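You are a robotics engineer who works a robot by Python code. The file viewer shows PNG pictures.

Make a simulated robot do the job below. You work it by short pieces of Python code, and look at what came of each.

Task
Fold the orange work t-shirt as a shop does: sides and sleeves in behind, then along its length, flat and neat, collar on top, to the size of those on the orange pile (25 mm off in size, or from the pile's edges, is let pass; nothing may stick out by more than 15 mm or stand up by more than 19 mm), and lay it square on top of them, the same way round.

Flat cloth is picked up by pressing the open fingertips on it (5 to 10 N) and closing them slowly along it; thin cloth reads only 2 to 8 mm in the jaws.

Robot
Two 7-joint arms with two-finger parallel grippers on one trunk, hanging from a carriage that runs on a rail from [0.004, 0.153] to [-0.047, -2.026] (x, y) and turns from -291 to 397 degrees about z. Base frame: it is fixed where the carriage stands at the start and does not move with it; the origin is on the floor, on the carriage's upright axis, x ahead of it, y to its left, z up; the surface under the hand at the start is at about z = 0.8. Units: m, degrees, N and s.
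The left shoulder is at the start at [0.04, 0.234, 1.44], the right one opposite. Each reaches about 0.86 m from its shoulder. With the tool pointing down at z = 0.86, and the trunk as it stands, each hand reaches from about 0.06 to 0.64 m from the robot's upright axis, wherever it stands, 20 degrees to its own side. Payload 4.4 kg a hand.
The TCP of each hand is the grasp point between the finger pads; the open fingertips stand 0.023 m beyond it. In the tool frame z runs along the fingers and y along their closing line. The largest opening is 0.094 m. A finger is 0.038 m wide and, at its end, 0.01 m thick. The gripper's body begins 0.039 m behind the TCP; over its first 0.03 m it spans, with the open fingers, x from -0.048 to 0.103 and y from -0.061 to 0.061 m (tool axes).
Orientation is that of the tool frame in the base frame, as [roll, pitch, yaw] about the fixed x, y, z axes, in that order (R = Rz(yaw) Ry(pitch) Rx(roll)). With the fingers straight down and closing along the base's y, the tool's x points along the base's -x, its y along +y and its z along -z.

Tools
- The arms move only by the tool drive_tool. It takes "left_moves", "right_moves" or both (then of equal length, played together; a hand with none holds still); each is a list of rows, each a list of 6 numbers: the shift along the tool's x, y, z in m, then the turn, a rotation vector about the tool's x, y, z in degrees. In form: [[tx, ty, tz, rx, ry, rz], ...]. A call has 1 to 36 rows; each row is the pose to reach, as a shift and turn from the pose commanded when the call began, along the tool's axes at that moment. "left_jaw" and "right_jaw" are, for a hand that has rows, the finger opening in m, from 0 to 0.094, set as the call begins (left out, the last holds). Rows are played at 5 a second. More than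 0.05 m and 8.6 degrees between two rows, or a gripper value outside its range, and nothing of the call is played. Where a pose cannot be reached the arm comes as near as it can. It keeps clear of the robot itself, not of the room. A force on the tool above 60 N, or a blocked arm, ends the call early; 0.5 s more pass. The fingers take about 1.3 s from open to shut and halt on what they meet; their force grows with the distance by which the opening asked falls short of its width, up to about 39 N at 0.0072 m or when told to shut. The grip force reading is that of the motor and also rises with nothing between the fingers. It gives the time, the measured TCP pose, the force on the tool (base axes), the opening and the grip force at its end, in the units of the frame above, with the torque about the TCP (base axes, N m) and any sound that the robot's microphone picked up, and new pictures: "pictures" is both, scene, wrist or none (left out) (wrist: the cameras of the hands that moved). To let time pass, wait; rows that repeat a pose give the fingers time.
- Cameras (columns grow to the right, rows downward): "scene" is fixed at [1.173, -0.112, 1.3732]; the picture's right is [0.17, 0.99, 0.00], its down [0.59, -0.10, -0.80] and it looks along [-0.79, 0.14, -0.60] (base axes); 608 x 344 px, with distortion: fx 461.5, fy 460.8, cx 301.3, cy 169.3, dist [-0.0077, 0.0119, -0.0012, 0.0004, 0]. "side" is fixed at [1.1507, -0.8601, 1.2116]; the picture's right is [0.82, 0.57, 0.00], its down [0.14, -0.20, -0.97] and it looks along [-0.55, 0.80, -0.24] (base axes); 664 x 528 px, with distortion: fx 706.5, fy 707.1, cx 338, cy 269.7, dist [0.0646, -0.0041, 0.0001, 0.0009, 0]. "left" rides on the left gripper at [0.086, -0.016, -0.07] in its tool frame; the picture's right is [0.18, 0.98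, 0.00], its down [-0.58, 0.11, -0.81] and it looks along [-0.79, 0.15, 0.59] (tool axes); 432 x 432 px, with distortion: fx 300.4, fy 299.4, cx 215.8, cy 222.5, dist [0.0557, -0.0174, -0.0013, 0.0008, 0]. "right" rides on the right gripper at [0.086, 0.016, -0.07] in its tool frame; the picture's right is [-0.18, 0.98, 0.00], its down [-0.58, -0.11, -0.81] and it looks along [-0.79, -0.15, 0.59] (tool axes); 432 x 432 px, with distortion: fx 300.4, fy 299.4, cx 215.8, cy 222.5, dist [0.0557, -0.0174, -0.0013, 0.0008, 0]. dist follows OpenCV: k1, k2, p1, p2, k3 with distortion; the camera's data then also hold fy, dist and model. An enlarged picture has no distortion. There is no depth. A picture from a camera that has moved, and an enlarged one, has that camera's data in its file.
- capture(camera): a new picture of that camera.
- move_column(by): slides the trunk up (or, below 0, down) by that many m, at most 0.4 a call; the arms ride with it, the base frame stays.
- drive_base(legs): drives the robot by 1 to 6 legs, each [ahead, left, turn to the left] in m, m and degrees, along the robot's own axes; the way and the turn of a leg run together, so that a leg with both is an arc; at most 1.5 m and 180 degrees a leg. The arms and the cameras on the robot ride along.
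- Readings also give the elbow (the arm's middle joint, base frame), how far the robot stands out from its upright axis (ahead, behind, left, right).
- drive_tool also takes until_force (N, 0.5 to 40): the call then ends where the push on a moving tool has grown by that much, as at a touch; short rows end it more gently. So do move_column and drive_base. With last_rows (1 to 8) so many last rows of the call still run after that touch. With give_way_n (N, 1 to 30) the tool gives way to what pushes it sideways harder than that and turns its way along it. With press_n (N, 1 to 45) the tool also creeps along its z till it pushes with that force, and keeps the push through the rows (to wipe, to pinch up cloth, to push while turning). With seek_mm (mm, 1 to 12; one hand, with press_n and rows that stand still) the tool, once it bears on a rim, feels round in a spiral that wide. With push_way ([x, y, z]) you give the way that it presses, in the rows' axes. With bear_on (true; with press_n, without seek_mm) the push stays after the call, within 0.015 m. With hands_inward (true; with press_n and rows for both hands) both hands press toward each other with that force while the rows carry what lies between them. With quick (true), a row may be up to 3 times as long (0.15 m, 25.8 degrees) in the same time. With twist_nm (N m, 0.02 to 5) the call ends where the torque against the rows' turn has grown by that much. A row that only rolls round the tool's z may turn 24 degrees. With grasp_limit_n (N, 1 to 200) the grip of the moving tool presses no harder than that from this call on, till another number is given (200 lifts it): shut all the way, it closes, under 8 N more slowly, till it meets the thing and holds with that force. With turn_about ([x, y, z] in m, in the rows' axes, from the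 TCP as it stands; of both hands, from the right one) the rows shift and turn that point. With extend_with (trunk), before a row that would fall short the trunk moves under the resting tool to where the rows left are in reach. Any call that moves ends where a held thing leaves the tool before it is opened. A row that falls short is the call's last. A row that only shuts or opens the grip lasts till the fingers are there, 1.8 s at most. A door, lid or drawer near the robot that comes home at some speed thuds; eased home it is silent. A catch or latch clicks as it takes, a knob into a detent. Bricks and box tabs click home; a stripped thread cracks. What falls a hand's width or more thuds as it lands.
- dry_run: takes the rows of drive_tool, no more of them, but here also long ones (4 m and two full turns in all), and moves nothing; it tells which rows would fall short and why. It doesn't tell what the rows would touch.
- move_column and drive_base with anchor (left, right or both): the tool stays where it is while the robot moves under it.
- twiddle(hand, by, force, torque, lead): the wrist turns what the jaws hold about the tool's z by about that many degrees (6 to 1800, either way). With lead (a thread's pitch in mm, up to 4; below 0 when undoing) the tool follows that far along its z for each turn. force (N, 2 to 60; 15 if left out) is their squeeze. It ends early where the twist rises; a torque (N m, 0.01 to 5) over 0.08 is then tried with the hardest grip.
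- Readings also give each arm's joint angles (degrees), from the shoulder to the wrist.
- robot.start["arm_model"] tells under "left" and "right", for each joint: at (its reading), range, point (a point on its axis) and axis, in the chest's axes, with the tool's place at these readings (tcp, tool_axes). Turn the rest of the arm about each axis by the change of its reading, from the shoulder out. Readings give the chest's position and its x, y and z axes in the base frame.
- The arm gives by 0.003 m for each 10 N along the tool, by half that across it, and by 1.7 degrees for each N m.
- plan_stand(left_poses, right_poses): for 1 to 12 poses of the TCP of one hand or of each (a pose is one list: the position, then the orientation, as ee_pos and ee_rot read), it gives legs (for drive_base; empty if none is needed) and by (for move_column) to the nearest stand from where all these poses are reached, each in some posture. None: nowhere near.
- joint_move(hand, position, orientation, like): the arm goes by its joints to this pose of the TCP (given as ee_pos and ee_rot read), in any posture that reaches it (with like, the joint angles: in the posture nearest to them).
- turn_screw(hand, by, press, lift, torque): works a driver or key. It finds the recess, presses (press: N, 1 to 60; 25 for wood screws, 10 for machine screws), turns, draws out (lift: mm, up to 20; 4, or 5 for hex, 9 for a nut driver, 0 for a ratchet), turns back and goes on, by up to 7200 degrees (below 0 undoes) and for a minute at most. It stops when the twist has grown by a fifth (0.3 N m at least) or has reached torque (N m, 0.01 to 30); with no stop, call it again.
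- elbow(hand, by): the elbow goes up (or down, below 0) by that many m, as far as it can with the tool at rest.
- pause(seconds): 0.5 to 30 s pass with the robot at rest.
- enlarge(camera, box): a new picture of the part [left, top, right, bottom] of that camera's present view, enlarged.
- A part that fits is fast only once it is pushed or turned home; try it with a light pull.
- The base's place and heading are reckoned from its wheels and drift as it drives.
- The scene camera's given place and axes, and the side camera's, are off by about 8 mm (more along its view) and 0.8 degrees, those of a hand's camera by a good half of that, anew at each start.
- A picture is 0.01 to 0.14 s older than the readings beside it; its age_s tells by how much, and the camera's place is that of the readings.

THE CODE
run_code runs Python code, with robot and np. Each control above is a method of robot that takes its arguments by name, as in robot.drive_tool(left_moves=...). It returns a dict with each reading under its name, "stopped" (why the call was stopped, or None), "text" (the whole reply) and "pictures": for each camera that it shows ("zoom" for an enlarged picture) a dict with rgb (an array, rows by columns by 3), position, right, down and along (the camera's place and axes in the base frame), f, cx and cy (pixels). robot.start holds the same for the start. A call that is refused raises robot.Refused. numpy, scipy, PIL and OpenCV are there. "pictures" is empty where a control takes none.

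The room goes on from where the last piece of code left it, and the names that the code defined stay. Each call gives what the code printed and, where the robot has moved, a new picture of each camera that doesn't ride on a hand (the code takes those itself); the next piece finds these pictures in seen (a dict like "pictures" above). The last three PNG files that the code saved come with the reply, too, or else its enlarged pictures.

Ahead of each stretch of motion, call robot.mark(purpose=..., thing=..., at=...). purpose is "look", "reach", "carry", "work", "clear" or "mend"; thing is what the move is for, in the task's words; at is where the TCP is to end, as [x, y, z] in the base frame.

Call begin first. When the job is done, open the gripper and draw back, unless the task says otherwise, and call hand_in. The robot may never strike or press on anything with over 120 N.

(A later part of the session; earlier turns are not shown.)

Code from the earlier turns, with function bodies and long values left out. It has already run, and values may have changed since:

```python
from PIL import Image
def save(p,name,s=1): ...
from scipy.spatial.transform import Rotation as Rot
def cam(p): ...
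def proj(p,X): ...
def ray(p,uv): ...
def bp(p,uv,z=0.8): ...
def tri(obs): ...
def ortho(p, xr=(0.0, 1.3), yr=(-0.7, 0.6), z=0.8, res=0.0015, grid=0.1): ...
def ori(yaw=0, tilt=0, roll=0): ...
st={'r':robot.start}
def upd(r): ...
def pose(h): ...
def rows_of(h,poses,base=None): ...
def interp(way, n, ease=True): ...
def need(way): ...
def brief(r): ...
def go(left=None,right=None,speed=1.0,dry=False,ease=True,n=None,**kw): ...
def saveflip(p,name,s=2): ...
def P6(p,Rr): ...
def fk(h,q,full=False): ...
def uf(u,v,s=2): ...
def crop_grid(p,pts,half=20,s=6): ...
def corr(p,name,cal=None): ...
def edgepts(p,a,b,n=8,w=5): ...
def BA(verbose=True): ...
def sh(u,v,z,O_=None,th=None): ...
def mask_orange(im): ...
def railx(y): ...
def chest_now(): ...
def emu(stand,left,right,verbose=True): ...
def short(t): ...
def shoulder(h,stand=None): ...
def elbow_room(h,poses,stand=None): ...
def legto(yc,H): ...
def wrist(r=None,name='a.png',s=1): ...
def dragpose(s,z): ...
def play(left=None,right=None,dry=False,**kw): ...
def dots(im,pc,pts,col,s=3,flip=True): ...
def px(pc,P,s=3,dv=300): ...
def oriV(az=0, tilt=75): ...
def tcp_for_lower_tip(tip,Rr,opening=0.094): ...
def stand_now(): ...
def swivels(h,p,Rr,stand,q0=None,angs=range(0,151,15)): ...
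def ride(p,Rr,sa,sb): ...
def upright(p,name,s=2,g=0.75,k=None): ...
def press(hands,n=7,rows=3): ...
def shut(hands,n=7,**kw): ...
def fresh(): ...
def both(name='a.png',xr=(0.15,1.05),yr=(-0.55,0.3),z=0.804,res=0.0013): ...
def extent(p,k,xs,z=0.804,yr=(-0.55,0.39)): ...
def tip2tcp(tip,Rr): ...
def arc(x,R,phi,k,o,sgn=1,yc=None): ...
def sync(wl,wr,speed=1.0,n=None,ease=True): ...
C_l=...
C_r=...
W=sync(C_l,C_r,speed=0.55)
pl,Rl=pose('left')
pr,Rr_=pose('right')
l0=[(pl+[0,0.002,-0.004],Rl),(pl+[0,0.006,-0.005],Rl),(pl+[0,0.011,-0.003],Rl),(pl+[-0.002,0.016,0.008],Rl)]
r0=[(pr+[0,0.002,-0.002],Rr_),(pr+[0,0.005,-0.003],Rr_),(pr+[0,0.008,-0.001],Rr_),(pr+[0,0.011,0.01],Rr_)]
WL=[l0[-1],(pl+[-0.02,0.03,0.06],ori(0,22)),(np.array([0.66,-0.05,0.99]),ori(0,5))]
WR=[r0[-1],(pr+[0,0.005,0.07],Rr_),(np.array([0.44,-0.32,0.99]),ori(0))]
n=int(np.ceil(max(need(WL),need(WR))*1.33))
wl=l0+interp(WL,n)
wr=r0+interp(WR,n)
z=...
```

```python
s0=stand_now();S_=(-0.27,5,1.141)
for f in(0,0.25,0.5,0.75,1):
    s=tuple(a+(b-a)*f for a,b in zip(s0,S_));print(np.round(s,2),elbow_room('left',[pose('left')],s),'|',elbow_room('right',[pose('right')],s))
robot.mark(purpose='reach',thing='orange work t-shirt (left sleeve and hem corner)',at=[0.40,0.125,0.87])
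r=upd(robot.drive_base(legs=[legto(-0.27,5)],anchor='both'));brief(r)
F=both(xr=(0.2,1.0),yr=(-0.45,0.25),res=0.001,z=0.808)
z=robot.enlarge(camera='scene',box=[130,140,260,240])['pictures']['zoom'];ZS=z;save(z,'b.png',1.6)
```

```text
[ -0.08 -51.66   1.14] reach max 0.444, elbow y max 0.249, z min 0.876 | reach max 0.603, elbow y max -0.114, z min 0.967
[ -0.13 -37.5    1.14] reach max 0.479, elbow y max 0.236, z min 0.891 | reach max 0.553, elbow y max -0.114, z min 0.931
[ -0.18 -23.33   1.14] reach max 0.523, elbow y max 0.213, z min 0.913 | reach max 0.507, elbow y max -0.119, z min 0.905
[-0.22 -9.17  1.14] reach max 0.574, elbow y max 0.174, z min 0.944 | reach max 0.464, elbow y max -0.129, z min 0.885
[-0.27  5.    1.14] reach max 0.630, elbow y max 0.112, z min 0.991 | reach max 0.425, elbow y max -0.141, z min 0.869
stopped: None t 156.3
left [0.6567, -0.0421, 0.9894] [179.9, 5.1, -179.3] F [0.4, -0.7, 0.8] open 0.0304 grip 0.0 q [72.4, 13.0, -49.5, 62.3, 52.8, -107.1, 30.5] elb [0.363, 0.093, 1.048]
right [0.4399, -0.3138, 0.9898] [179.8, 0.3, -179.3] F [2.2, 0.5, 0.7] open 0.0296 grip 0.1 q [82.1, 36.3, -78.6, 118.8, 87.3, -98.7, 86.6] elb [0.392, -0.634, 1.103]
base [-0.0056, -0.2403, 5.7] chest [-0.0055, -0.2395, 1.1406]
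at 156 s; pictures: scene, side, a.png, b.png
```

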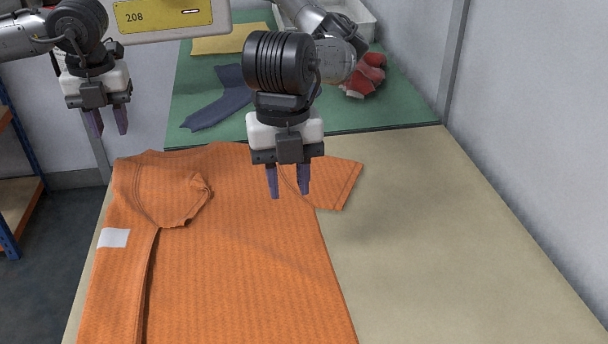

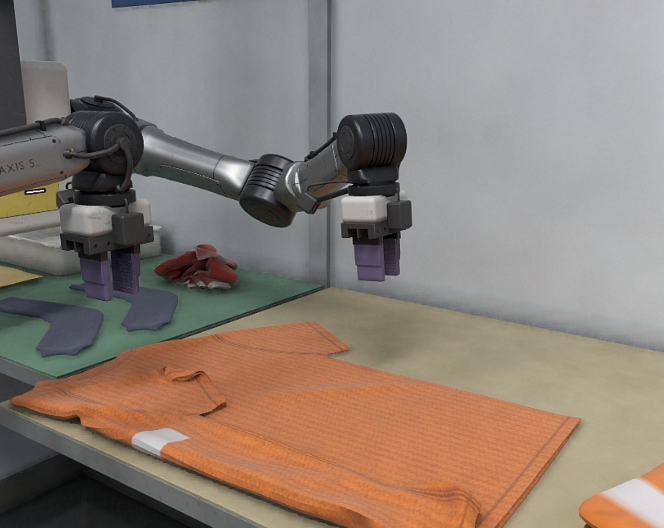

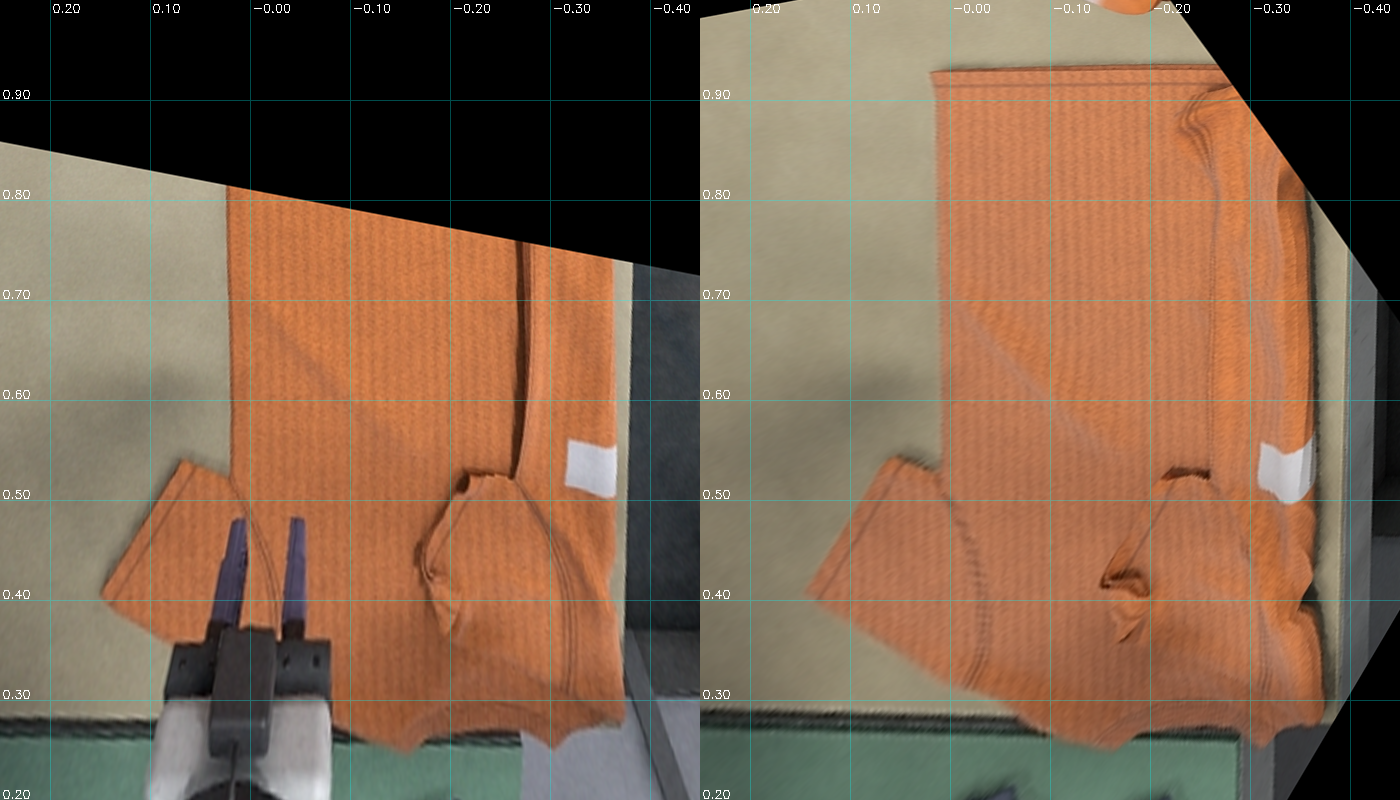

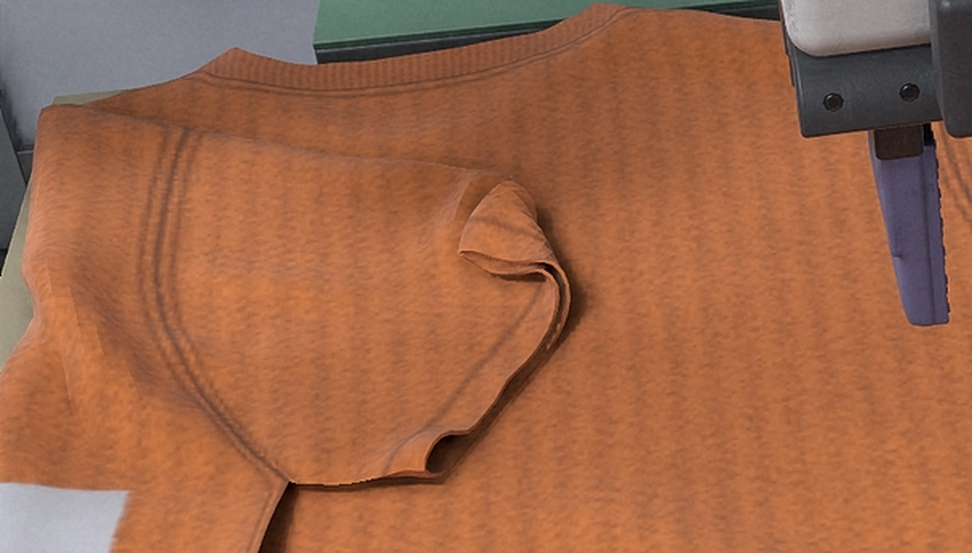

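```python
def legto(yc,H):
    x,y,h=st['r']['robot x, y, heading'];y=st['r']['chest position'][1];d=np.array([railx(yc)-railx(y),yc-y,0]);t=H-h
    l=Rot.from_euler('z',-(h+t/2),degrees=True).apply(d)/np.sinc(t/360);return [float(l[0]),float(l[1]),float(t)]
ZDs=robot.enlarge(camera='side',box=[0,320,300,500])['pictures']['zoom']
a=corr(ZS,'scene');b=corr(ZDs,'side')
for nm,ua,ub in[('tip',(461,250),(603,315)),('curl top',(505,181),(583,266)),('loop',(562,272),(712,284)),('pit',(290,482),(700,440)),('low corner',(440,475),(797,400)),('ctip-',(235,47),(130,316)),('ctip+',(597,3),(421,213))]:
    X,e=tri([(a,np.array(ua)/1.6),(b,np.array(ub)/1.6)]);print(nm,X.round(4),e)
```

```text
tip [ 0.4148 -0.208   0.8124] [array([0.3, 1. ]), array([-0.5, -0.8])]
curl top [ 0.3859 -0.1913  0.8208] [array([-0. , -0.1]), array([0. , 0.1])]
loop [ 0.441  -0.1719  0.8188] [array([-0.4, -1.4]), array([0.7, 1. ])]
pit [ 0.5235 -0.2619  0.8085] [array([0.2, 0.9]), array([-0.5, -0.7])]
low corner [ 0.5267 -0.2143  0.8068] [array([-0.1, -0.3]), array([0.2, 0.2])]
ctip- [ 0.2406 -0.3044  0.8016] [array([-0.2, -0.6]), array([0.3, 0.5])]
ctip+ [ 0.238  -0.1558  0.8015] [array([0.1, 0.3]), array([-0.1, -0.2])]
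at 156 s; pictures: 262_zoom.png
```

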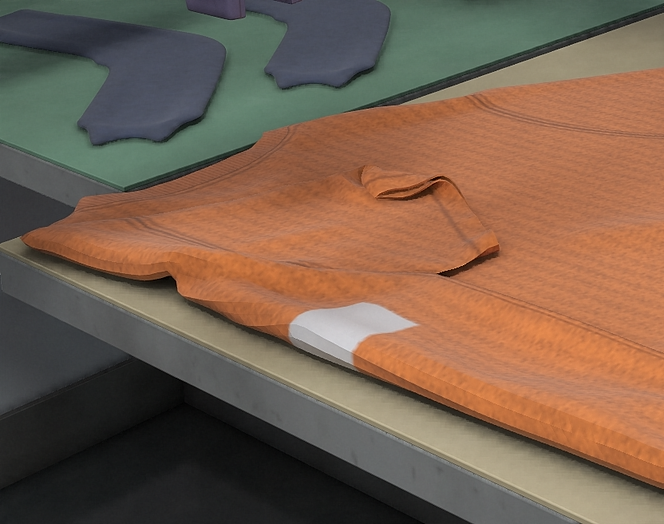

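```python
wl=[(np.array([0.55,-0.12,0.93]),ori(8)),(np.array([0.44,-0.235,0.87]),ori(18)),(np.array([0.428,-0.255,0.8335]),ori(18))]
wr=[(np.array([0.56,-0.42,0.99]),ori(0)),(np.array([0.65,-0.42,0.98]),ori(0)),(np.array([0.665,-0.41,0.98]),ori(0))]
W=sync(wl,wr)
sw=[(np.array([0.428-0.036*f,-0.255+0.125*f,0.8325]),ori(18)) for f in np.linspace(0.1,1,9)]+[(np.array([0.391,-0.118,0.845]),ori(15)),(np.array([0.392,-0.10,0.868]),ori(9)),(np.array([0.394,-0.084,0.888]),ori(3)),(np.array([0.395,-0.075,0.895]),ori(0))]
wl=W[0]+sw;wr=W[1]+interp([W[1][-1],(np.array([0.68,-0.30,0.96]),ori(0))],len(sw))
print(len(wl),elbow_room('left',wl))
if play(wl,wr,dry=True):
    robot.mark(purpose='work',thing='orange work t-shirt (stroke the sleeve tip flat)',at=[0.392,-0.13,0.8325])
    r=play(wl,wr)
    z=robot.enlarge(camera='side',box=[0,320,300,500])['pictures']['zoom'];save(z,'b.png',1.4)
```

```text
23 reach max 0.620, elbow y max 0.236, z min 0.793
every row is in reach
stopped: None t 161.4
left [0.3946, -0.0752, 0.8948] [-179.9, 0.2, 180.0] F [0.0, 0.1, 1.2] open 0.0304 grip 0.1 q [64.2, 37.3, -74.4, 121.6, 72.0, -99.6, 74.3] elb [0.279, 0.228, 1.011]
right [0.68, -0.3001, 0.9599] [-179.9, -0.1, 179.7] F [0.5, -0.3, -0.7] open 0.0296 grip 0.0 q [84.0, 16.4, -80.4, 56.7, 80.9, -93.6, 45.5] elb [0.429, -0.509, 1.108]
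base [-0.0056, -0.2403, 5.7] chest [-0.0055, -0.2395, 1.1407]
at 161 s; pictures: scene, side, b.png
```

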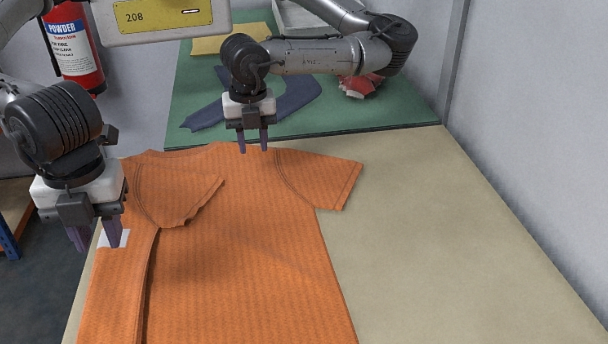

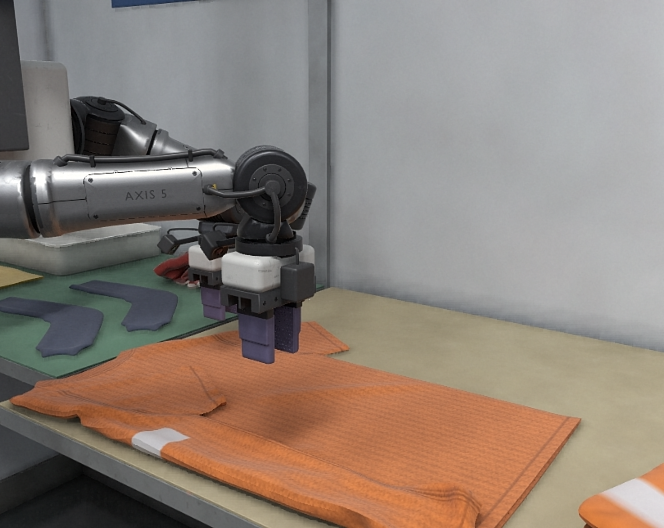

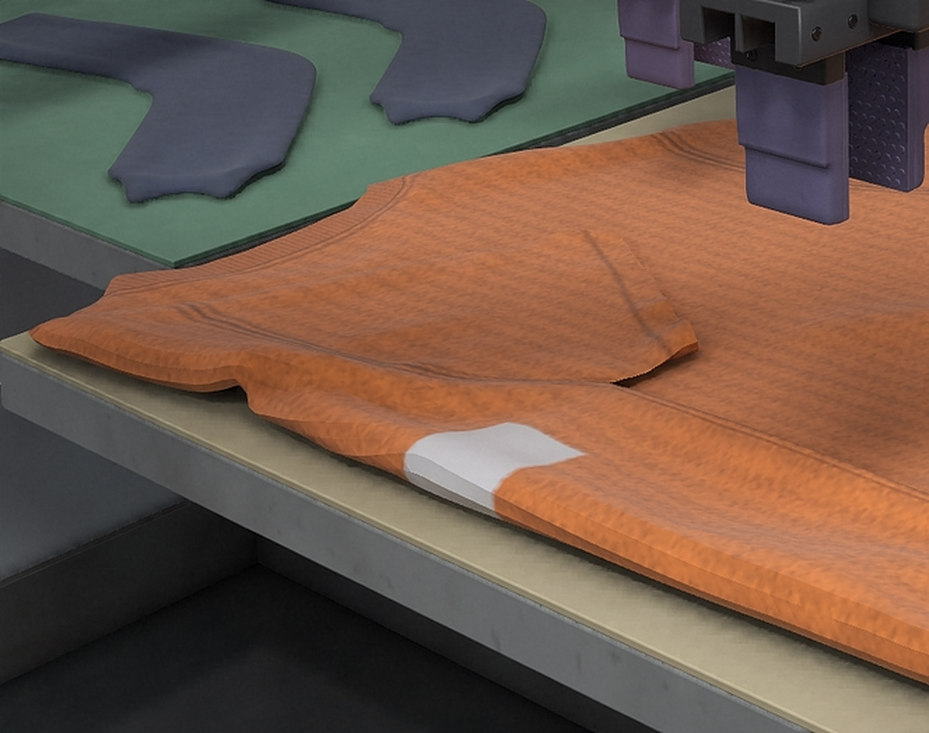

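```python
robot.mark(purpose='reach',thing='orange work t-shirt (left sleeve and hem corner)',at=[0.40,0.125,0.895])
r=upd(robot.drive_base(legs=[[0,0,52-st['r']['robot x, y, heading'][2]]],anchor='both'));brief(r)
dy=-0.045-r['chest position'][1]
if not r['stopped'] and r['left_elbow'][1]+dy<0.325 and abs(r['robot x, y, heading'][2]-52)<2:
    r=upd(robot.drive_base(legs=[legto(-0.045,52)]));brief(r)
```

```text
stopped: None t 168.7
left [0.3945, -0.0739, 0.8949] [179.9, 0.3, -179.7] F [0.9, -0.1, -0.2] open 0.0304 grip 0.0 q [70.8, -14.1, -84.7, 83.3, 69.9, -97.3, 43.5] elb [0.138, 0.127, 1.025]
right [0.6796, -0.2987, 0.9598] [180.0, 0.1, 179.9] F [0.5, 0.7, 0.8] open 0.0296 grip 0.0 q [70.9, 93.3, -74.8, 104.6, 89.9, -85.9, 63.6] elb [0.506, -0.575, 1.145]
base [-0.0087, -0.2357, 52.0] chest [-0.0056, -0.2393, 1.1397]
stopped: None t 170.9
left [0.3992, 0.1166, 0.8949] [179.9, 0.3, -179.9] F [1.8, 0.4, 1.2] open 0.0304 grip 0.1 q [70.8, -14.1, -84.7, 83.3, 69.9, -97.3, 43.5] elb [0.143, 0.318, 1.025]
right [0.6839, -0.1087, 0.9598] [-179.9, 0.2, 179.8] F [-1.4, 0.4, 1.0] open 0.0296 grip 0.0 q [70.9, 93.3, -74.9, 104.6, 89.9, -85.9, 63.6] elb [0.51, -0.384, 1.145]
base [-0.0047, -0.0456, 51.9] chest [-0.0012, -0.0478, 1.1397]
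at 171 s; pictures: scene, side
```

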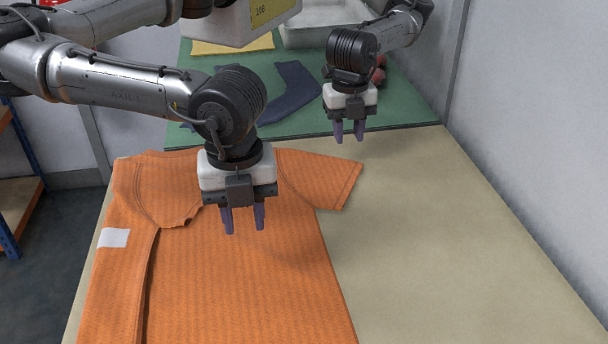

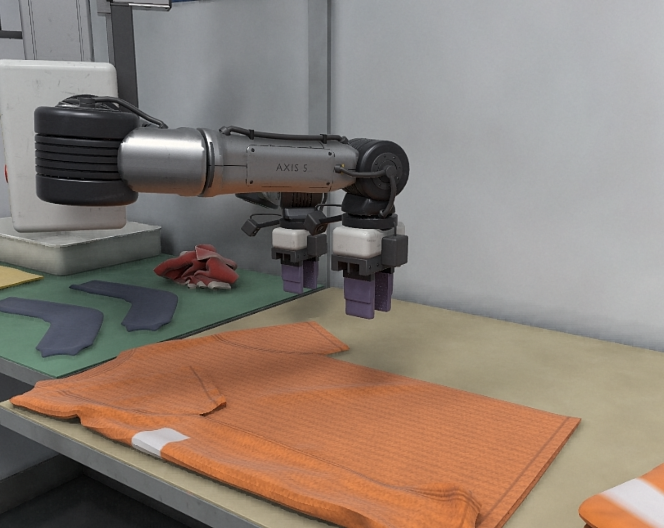

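```python
wl=[(np.array([0.406,0.137,0.865]),ori(12))];wr=[(np.array([0.862,0.012,0.868]),ori(0,1.5))]
W=sync(wl,wr);print(elbow_room('left',W[0]+[(np.array([0.406,0.137,0.825]),ori(12))]),elbow_room('right',W[1]+[(np.array([0.864,0.012,0.825]),ori(0,1.5))]))
if play(W[0]+[(np.array([0.406,0.137,0.825]),ori(12))],W[1]+[(np.array([0.864,0.012,0.825]),ori(0,1.5))],dry=True):
    robot.mark(purpose='reach',thing='orange work t-shirt (left sleeve tip and side seam)',at=[0.406,0.137,0.825])
    r=play(*W,pictures='wrist');Lb=r['pictures']['left'];Rb=r['pictures']['right']
    Image.fromarray(np.hstack([ortho(corr(Lb,'left'),xr=(0.33,0.55),yr=(0.02,0.24),z=0.804,res=0.0004,grid=0.05)[:550,:550],ortho(corr(Rb,'right'),xr=(0.79,1.01),yr=(-0.1,0.12),z=0.804,res=0.0004,grid=0.05)[:550,:550]])).save('a.png')
```

```text
reach max 0.587, elbow y max 0.332, z min 0.870 reach max 0.692, elbow y max 0.121, z min 0.878
every row is in reach
stopped: None t 172.9
left [0.4061, 0.1376, 0.865] [179.8, 0.2, -168.0] F [2.1, -0.3, 0.5] open 0.0304 grip 0.0 q [68.1, -13.0, -85.2, 79.9, 66.9, -95.5, 51.1] elb [0.135, 0.32, 1.008]
right [0.8623, 0.0116, 0.8679] [179.9, 1.4, 179.8] F [0.4, 0.1, 1.5] open 0.0296 grip 0.0 q [73.2, 54.0, -76.0, 38.5, 82.9, -81.3, 35.8] elb [0.578, -0.151, 1.075]
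base [-0.0047, -0.0454, 51.8] chest [-0.0013, -0.0474, 1.1389]
at 173 s; pictures: scene, side, a.png
```

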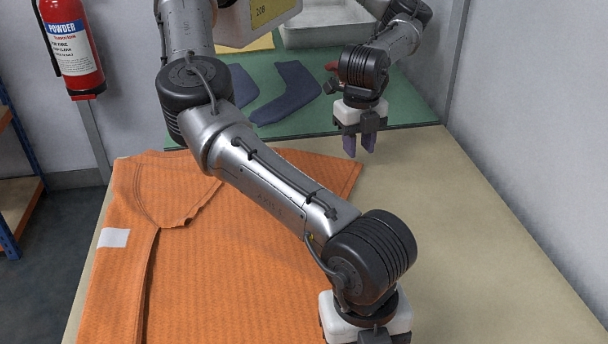

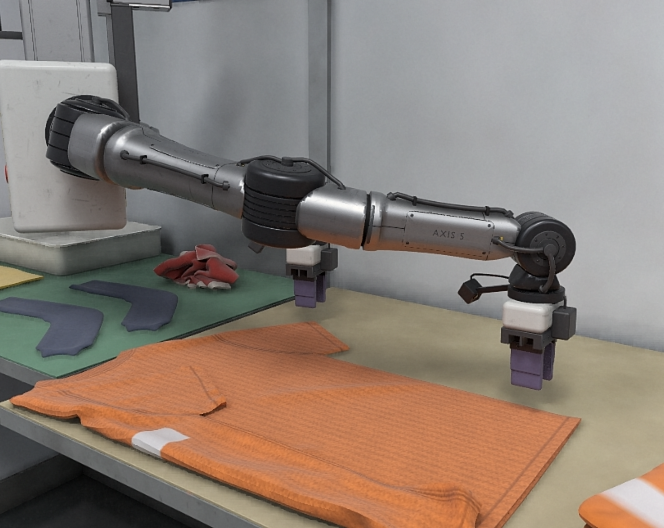

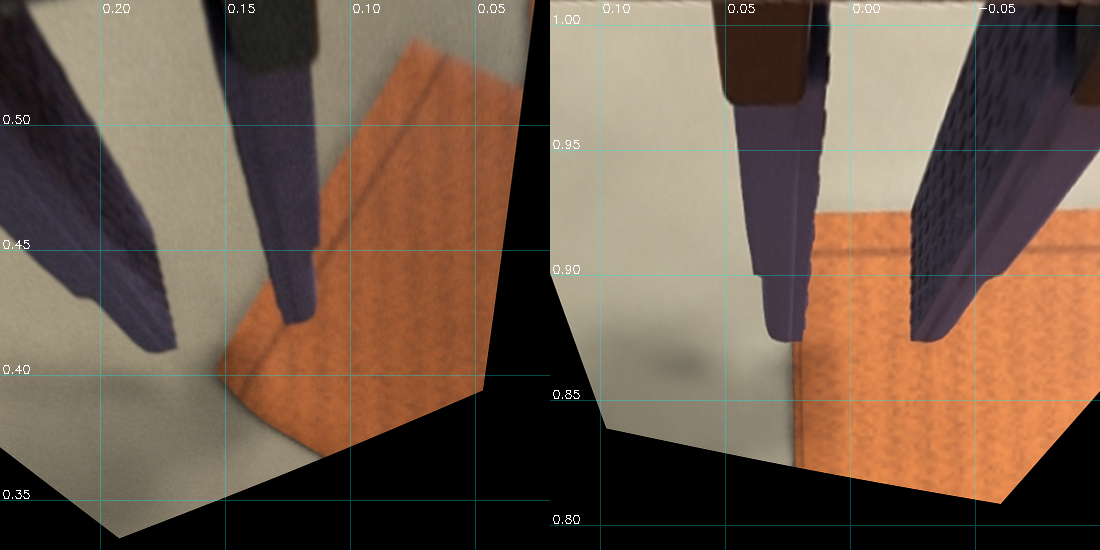

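```python
r=go(left=[([0.404,0.139,0.8232],ori(12))],right=[([0.864,0.010,0.8232],ori(0,1.5))],n=5)
press(['left','right']);Lb,Rb=[robot.capture(camera=h)['pictures'][h] for h in('left','right')]
r=shut(['left','right'],pictures='wrist')
Image.fromarray(np.vstack([np.hstack([p['rgb'][::-1,::-1][150:] for p in q]) for q in((Lb,Rb),(r['pictures']['left'],r['pictures']['right']))])).resize((1209,790),Image.LANCZOS).save('a.png')
```

```text
stopped: None t 174.4
left [0.4044, 0.1392, 0.8252] [-179.5, 0.0, -168.0] F [-0.5, 0.2, 6.7] open 0.0302 grip 0.0 q [64.7, -12.5, -87.4, 77.8, 64.5, -92.1, 49.3] elb [0.128, 0.316, 0.987]
right [0.8641, 0.0109, 0.8251] [179.9, 1.4, 179.8] F [-0.4, -1.5, 5.6] open 0.0298 grip 0.2 q [69.5, 50.2, -74.7, 31.1, 83.2, -77.3, 32.1] elb [0.573, -0.13, 1.055]
base [-0.0047, -0.0454, 51.9] chest [-0.001, -0.0472, 1.1392]
stopped: None t 180.1
left [0.405, 0.138, 0.8254] [-179.6, -0.2, -168.2] F [2.4, -1.4, 6.7] open 0.0036 grip 9.3 q [64.7, -12.7, -87.4, 77.7, 64.5, -92.3, 49.1] elb [0.128, 0.315, 0.987]
right [0.8654, 0.0102, 0.8252] [-179.8, 1.4, 180.0] F [-1.4, -0.9, 8.6] open 0.0042 grip 38.9 q [69.5, 49.9, -74.7, 30.7, 82.9, -77.5, 31.6] elb [0.572, -0.129, 1.054]
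base [-0.0047, -0.0454, 51.9] chest [-0.0004, -0.0474, 1.139]
at 180 s; pictures: scene, side, a.png
```

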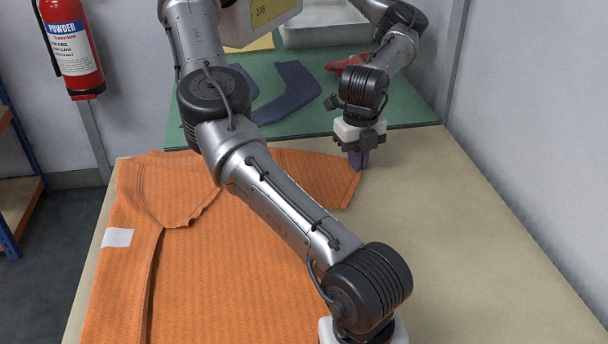

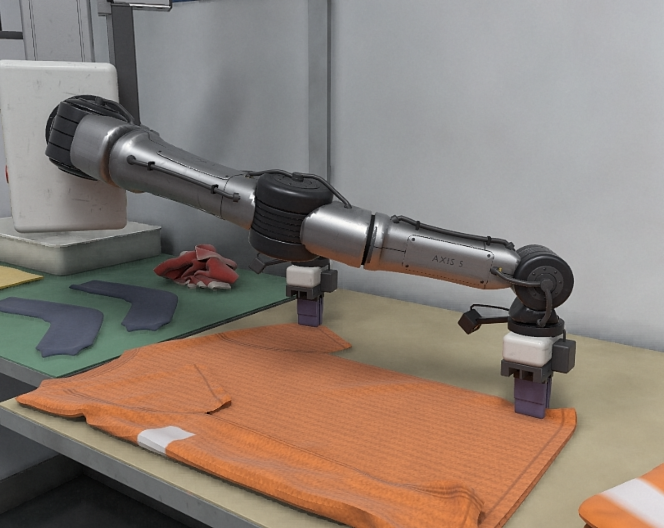

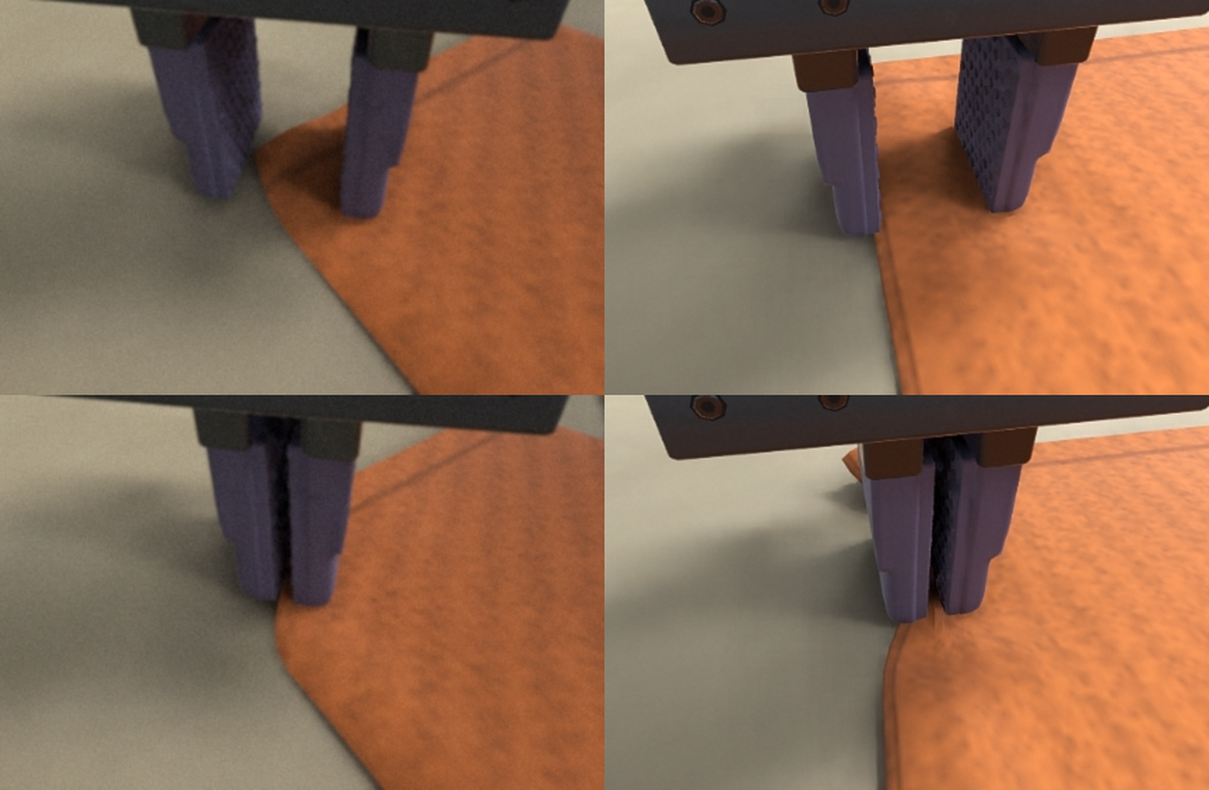

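```python
F=fresh();extent(F['scene'],'scene',(0.3,0.35,0.45,0.6,0.65,0.72),z=0.806)
Image.fromarray(ortho(corr(F['scene'],'scene'),xr=(0.2,0.8),yr=(-0.45,0.2),z=0.806,res=0.0008,grid=0.05)).save('a.png')
```

```text
scene x=0.30 y -0.028 .. -0.368
scene x=0.35 y 0.080 .. -0.363
scene x=0.45 y 0.131 .. -0.360
scene x=0.60 y -0.044 .. -0.360
scene x=0.65 y -0.023 .. -0.359
scene x=0.72 y -0.011 .. -0.359
at 180 s; pictures: a.png
```

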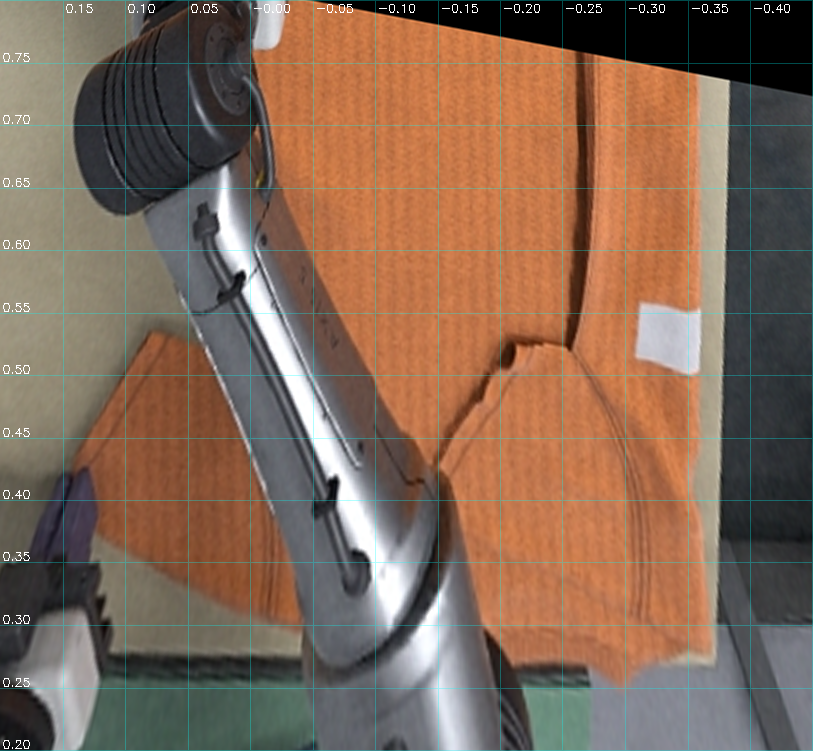

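```python
yc_=-0.082
def arc2(x,R,p,k,o): return arc(x,R,p,k,o,sgn=-1)
A_r=[arc2(0.866,0.090,p,k,ori(y,t)) for p,k,y,t in[(18,0.99,1,5),(40,0.98,5,14),(62,0.97,10,24),(82,0.97,16,34),(100,0.97,21,42)]]
A_l=[arc2(0.405,0.218,p,k,ori(y,0,ro)) for p,k,y,ro in[(8,0.995,12,-3),(22,0.98,10,-10),(38,0.96,8,-18),(54,0.95,6,-25),(68,0.945,4,-30)]]
C_r=[arc2(0.866,0.090,p,k,ori(y,t)) for p,k,y,t in[(110,0.97,19,41),(122,0.97,16,39),(135,0.975,12,36),(147,0.98,8,33),(157,0.99,4,31),(163,1.0,2,30)]]
C_l=[arc2(0.405,0.218,p,k,ori(y,0,ro)) for p,k,y,ro in[(90,0.945,1,-22),(112,0.945,-2,-14),(132,0.95,-5,-8),(150,0.96,-8,-3),(164,0.97,-10,0),(174,0.985,-12,0)]]
W=sync(A_l,A_r,speed=0.6);play(*W,dry=True);print(len(W[0]),elbow_room('left',W[0]))
for S_ in[(-0.38,52,1.14),(-0.405,52,1.14),(-0.42,52,1.14)]:
    print(S_,emu(S_,[A_l[-1]]+C_l,[A_r[-1]]+C_r,False)[:170],'|',elbow_room('right',[A_r[-1]],S_),elbow_room('right',C_r,S_),elbow_room('left',[A_l[-1]]+C_l,S_))
print(C_l[-1][0],C_r[-1][0])
```

```text
every row is in reach
13 reach max 0.581, elbow y max 0.348, z min 0.871
(-0.38, 52, 1.14) left hand would fall short: row 7 (row 7: joint 2 at its end (1 is at the shoulder); short by 0.013 m and 1.0 degrees; no clear posture reaches the last pose from here; i | reach max 0.662, elbow y max -0.204, z min 0.963 reach max 0.674, elbow y max -0.203, z min 0.952 reach max 0.638, elbow y max 0.085, z min 0.887
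(-0.405, 52, 1.14) every row is in reach | reach max 0.676, elbow y max -0.236, z min 0.985 reach max 0.687, elbow y max -0.234, z min 0.971 reach max 0.650, elbow y max 0.058, z min 0.885
(-0.42, 52, 1.14) every row is in reach | reach max 0.685, elbow y max -0.258, z min 1.001 reach max 0.695, elbow y max -0.255, z min 0.986 reach max 0.658, elbow y max 0.041, z min 0.884
[ 0.405      -0.29555369  0.8484454 ] [ 0.85450701 -0.16846877  0.84923204]
at 180 s; pictures: scene, side
```

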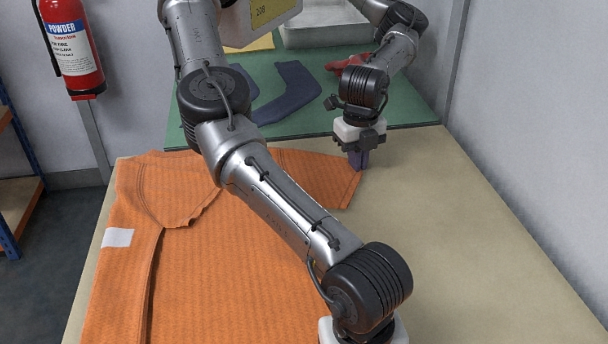

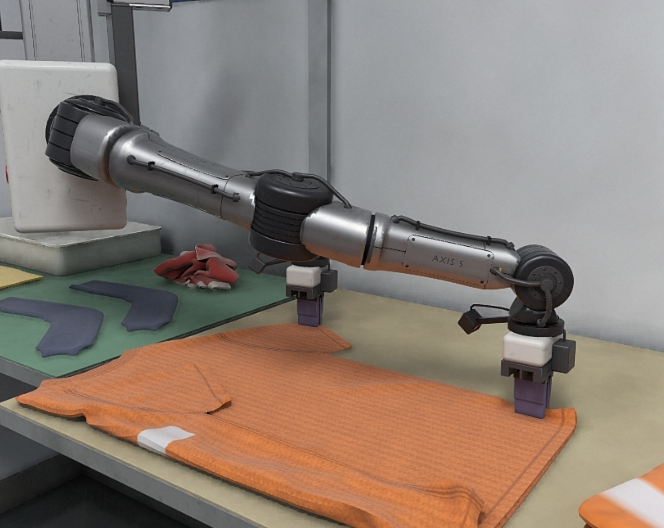

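```python
A_l=[arc2(0.405,0.218,p,k,ori(y,0,ro)) for p,k,y,ro in[(10,0.99,12,0),(25,0.97,10,0),(40,0.955,8,-2),(55,0.95,6,-11),(68,0.945,4,-22)]]
C_l[0]=arc2(0.405,0.218,90,0.945,ori(1,0,-18))
W=sync(A_l,A_r,speed=0.6);print(len(W[0]),[elbow_room('left',[w])[17:34] for w in W[0]])
ymax=max(float(elbow_room('left',[w]).split('y max ')[1][:5]) for w in W[0])
if play(*W,dry=True) and ymax<0.334:
    robot.mark(purpose='work',thing='orange work t-shirt (fold the left side and sleeve in)',at=[float(x) for x in C_l[-1][0]])
    r=play(*W)
    if not r['stopped']:
        r=upd(robot.drive_base(legs=[legto(-0.40,52)],anchor='both'));brief(r)
    wrist(None,'b.png',s=1.3)
```

```text
14 ['elbow y max 0.329', 'elbow y max 0.330', 'elbow y max 0.329', 'elbow y max 0.327', 'elbow y max 0.324', 'elbow y max 0.319', 'elbow y max 0.314', 'elbow y max 0.310', 'elbow y max 0.308', 'elbow y max 0.305', 'elbow y max 0.304', 'elbow y max 0.302', 'elbow y max 0.301', 'elbow y max 0.300']
every row is in reach
stopped: None t 183.7
left [0.4034, 0.0037, 1.0126] [-158.2, -0.2, -175.9] F [0.8, -0.4, 0.8] open 0.0034 grip 8.9 q [74.8, -22.7, -73.4, 83.4, 85.5, -92.3, 55.8] elb [0.175, 0.278, 1.061]
right [0.8495, -0.1021, 0.9021] [179.9, 42.1, -159.2] F [0.4, 1.5, 2.9] open 0.004 grip 39.0 q [59.4, 88.1, -77.4, 86.6, 58.1, -38.2, 48.8] elb [0.526, -0.359, 1.123]
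base [-0.0047, -0.0454, 51.9] chest [-0.0015, -0.0472, 1.1393]
stopped: None t 191.6
left [0.4038, -0.0002, 1.0124] [-158.2, -0.2, -175.8] F [0.4, -0.9, 1.2] open 0.0034 grip 8.6 q [80.0, 0.0, -65.6, 59.9, 90.6, -101.8, 12.4] elb [0.082, 0.047, 1.088]
right [0.8499, -0.1062, 0.9019] [180.0, 42.1, -158.9] F [1.5, 0.3, 3.6] open 0.004 grip 39.6 q [74.2, 37.4, -75.4, 43.7, 47.8, -52.3, 48.0] elb [0.549, -0.401, 1.0609]
base [-0.0089, -0.4051, 52.0] chest [-0.0094, -0.4039, 1.1398]
at 192 s; pictures: scene, side, b.png
```

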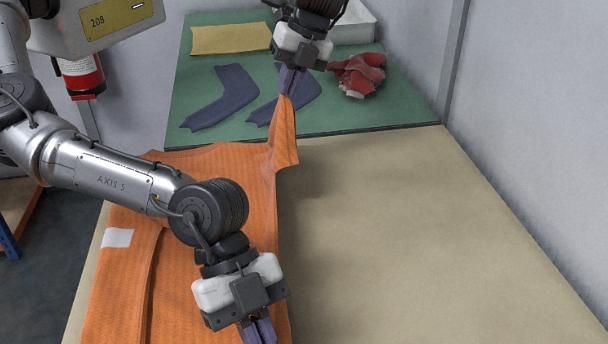

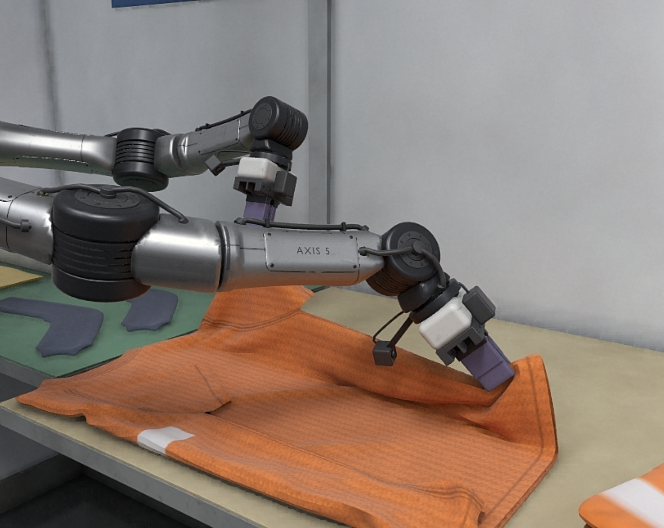

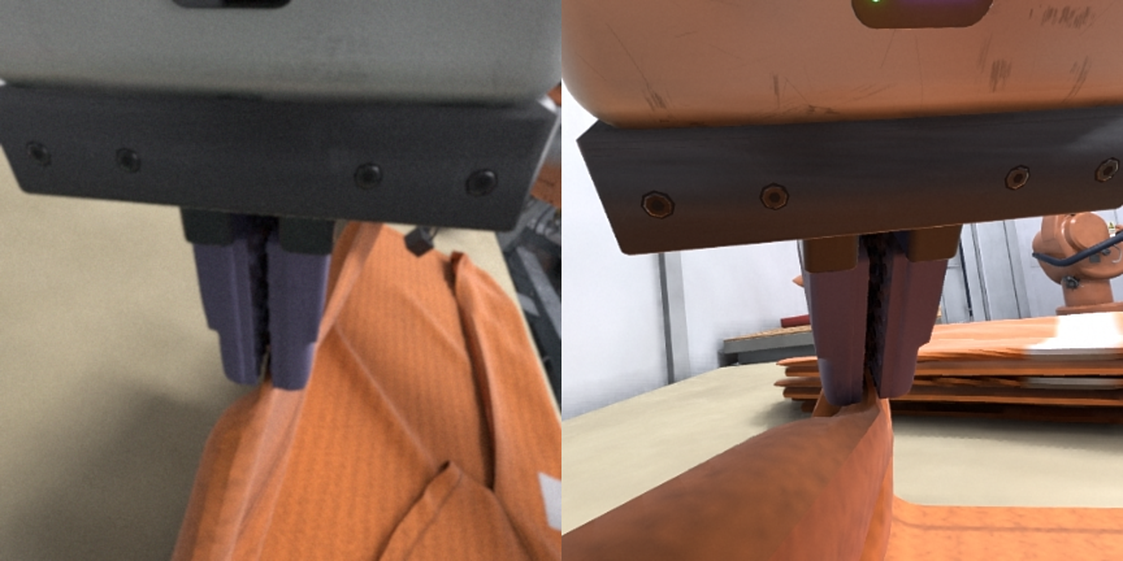

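```python
W=sync(C_l,C_r,speed=0.55)
if play(*W,dry=True):
    r=play(*W,pictures='wrist');wrist(r,'b.png',s=1.3);F=both(xr=(0.2,1.0),yr=(-0.45,0.1),res=0.001,z=0.808)
```

```text
every row is in reach
stopped: None t 197.2
left [0.4049, -0.2954, 0.8483] [-180.0, -0.1, 168.0] F [1.1, 0.9, 0.7] open 0.0034 grip 8.7 q [70.8, -21.8, -93.9, 75.5, 71.9, -88.9, 34.1] elb [0.158, -0.082, 1.027]
right [0.8546, -0.1687, 0.849] [179.9, 29.9, -178.0] F [-0.6, 0.6, 3.7] open 0.0038 grip 38.8 q [71.3, 36.1, -72.4, 35.1, 51.7, -62.4, 55.5] elb [0.543, -0.397, 1.046]
base [-0.0089, -0.4051, 52.0] chest [-0.0093, -0.4039, 1.1397]
at 198 s; pictures: scene, side, b.png, a.png
```

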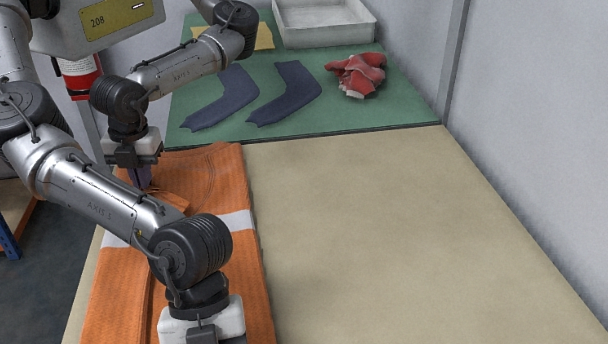

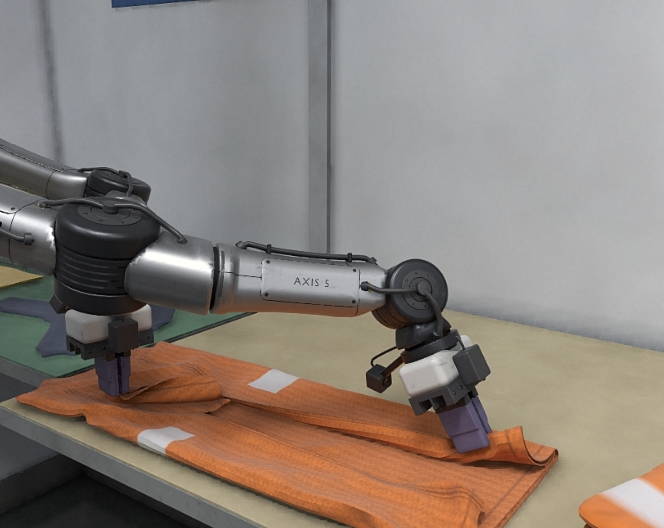

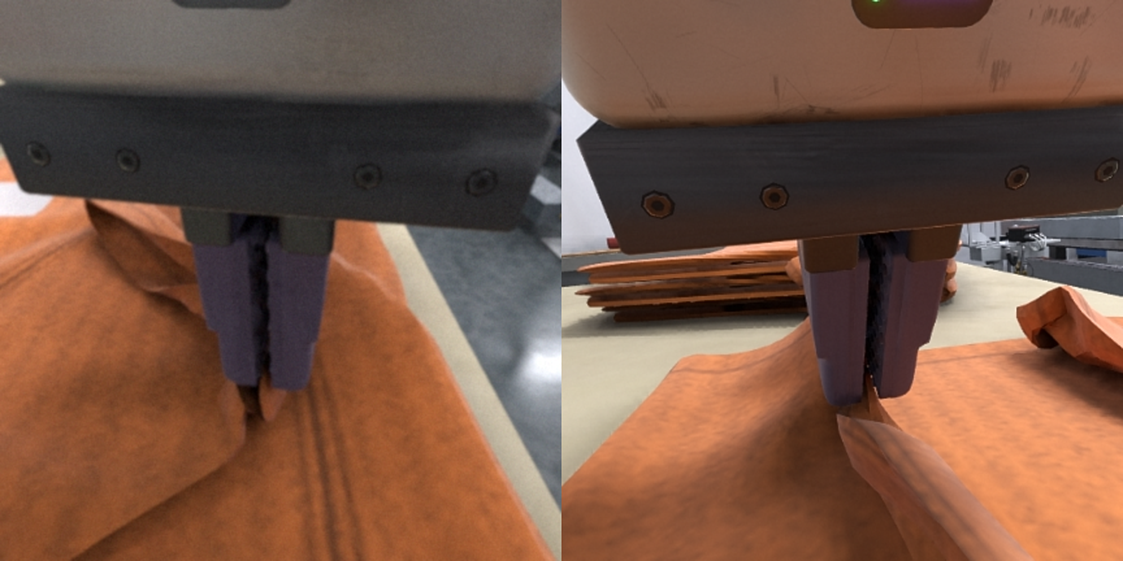

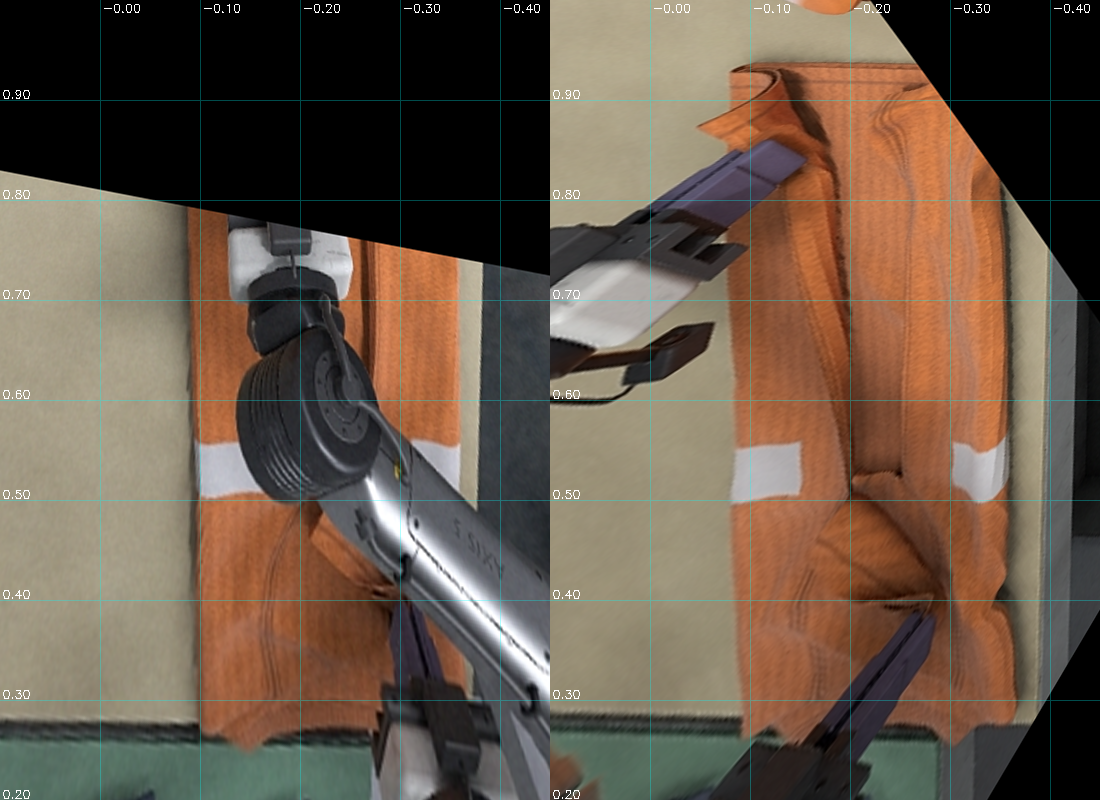

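```python
pl,Rl=pose('left');pr,Rr_=pose('right')
tipr=pr+Rr_.apply([0,0,0.023]);o=ori(0,22,36);r1=tip2tcp(tipr+[0,-0.002,-0.005],o)
W=sync([(pl+[0,0,-0.003],Rl)],[r1])
l0=[(pl+[0,-0.002,-0.003],Rl),(pl+[0,-0.005,-0.004],Rl),(pl+[0,-0.008,-0.002],Rl),(pl+[0,-0.01,0.01],Rl)]
r0=[(r1[0]+d,o) for d in([0,0,0],[0,-0.003,0.001],[0,-0.012,0.006],[-0.002,-0.025,0.018])]
WL=[l0[-1],(pl+[0.0,0.0,0.05],Rl),(np.array([0.41,-0.20,0.915]),ori(-20))];WR=[r0[-1],(r1[0]+[-0.015,-0.05,0.06],ori(0,18,25)),(np.array([0.80,-0.27,0.93]),ori(10,5))]
n=int(np.ceil(max(need(WL),need(WR))*1.33));wl=l0+interp(WL,n);wr=r0+interp(WR,n)
if play(W[0]+wl,W[1]+wr,dry=True):
    r=play(*W)
    robot.mark(purpose='clear',thing='orange work t-shirt (left side folded)',at=[0.80,-0.27,0.93])
    r=play(wl,wr,left_jaw=0.03,right_jaw=0.03,pictures='wrist');wrist(r,'a.png',s=1.3)
    ZDa=robot.enlarge(camera='side',box=[0,320,300,500])['pictures']['zoom'];save(ZDa,'b.png',1.5)
    ZDb=robot.enlarge(camera='side',box=[280,380,580,528])['pictures']['zoom'];save(ZDb,'c.png',1.5)
```

```text
every row is in reach
stopped: None t 199.5
left [0.4051, -0.2957, 0.845] [-180.0, -0.1, 168.1] F [2.0, 0.9, 1.0] open 0.0034 grip 8.4 q [70.4, -21.8, -94.1, 75.1, 71.7, -88.7, 34.0] elb [0.158, -0.083, 1.025]
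right [0.8597, -0.1838, 0.842] [144.0, 22.2, 179.9] F [0.7, 0.1, 4.4] open 0.0036 grip 38.8 q [59.2, 45.2, -51.5, 40.7, 83.8, -45.8, 25.8] elb [0.551, -0.472, 1.012]
base [-0.0089, -0.4051, 52.1] chest [-0.0093, -0.4039, 1.1397]
stopped: None t 202.3
left [0.4097, -0.1993, 0.9151] [-179.9, 0.1, 159.9] F [0.1, 0.2, 0.9] open 0.0304 grip 0.1 q [77.4, -12.6, -86.3, 78.4, 76.7, -93.6, 18.2] elb [0.135, -0.021, 1.063]
right [0.8, -0.2703, 0.93] [-180.0, 5.1, -169.8] F [0.5, 0.2, 0.1] open 0.0296 grip 0.1 q [71.9, 55.7, -65.0, 60.5, 72.8, -89.8, 43.9] elb [0.571, -0.519, 1.079]
base [-0.0089, -0.4051, 52.0] chest [-0.0093, -0.4041, 1.1397]
at 202 s; pictures: scene, side, a.png, b.png, c.png
```

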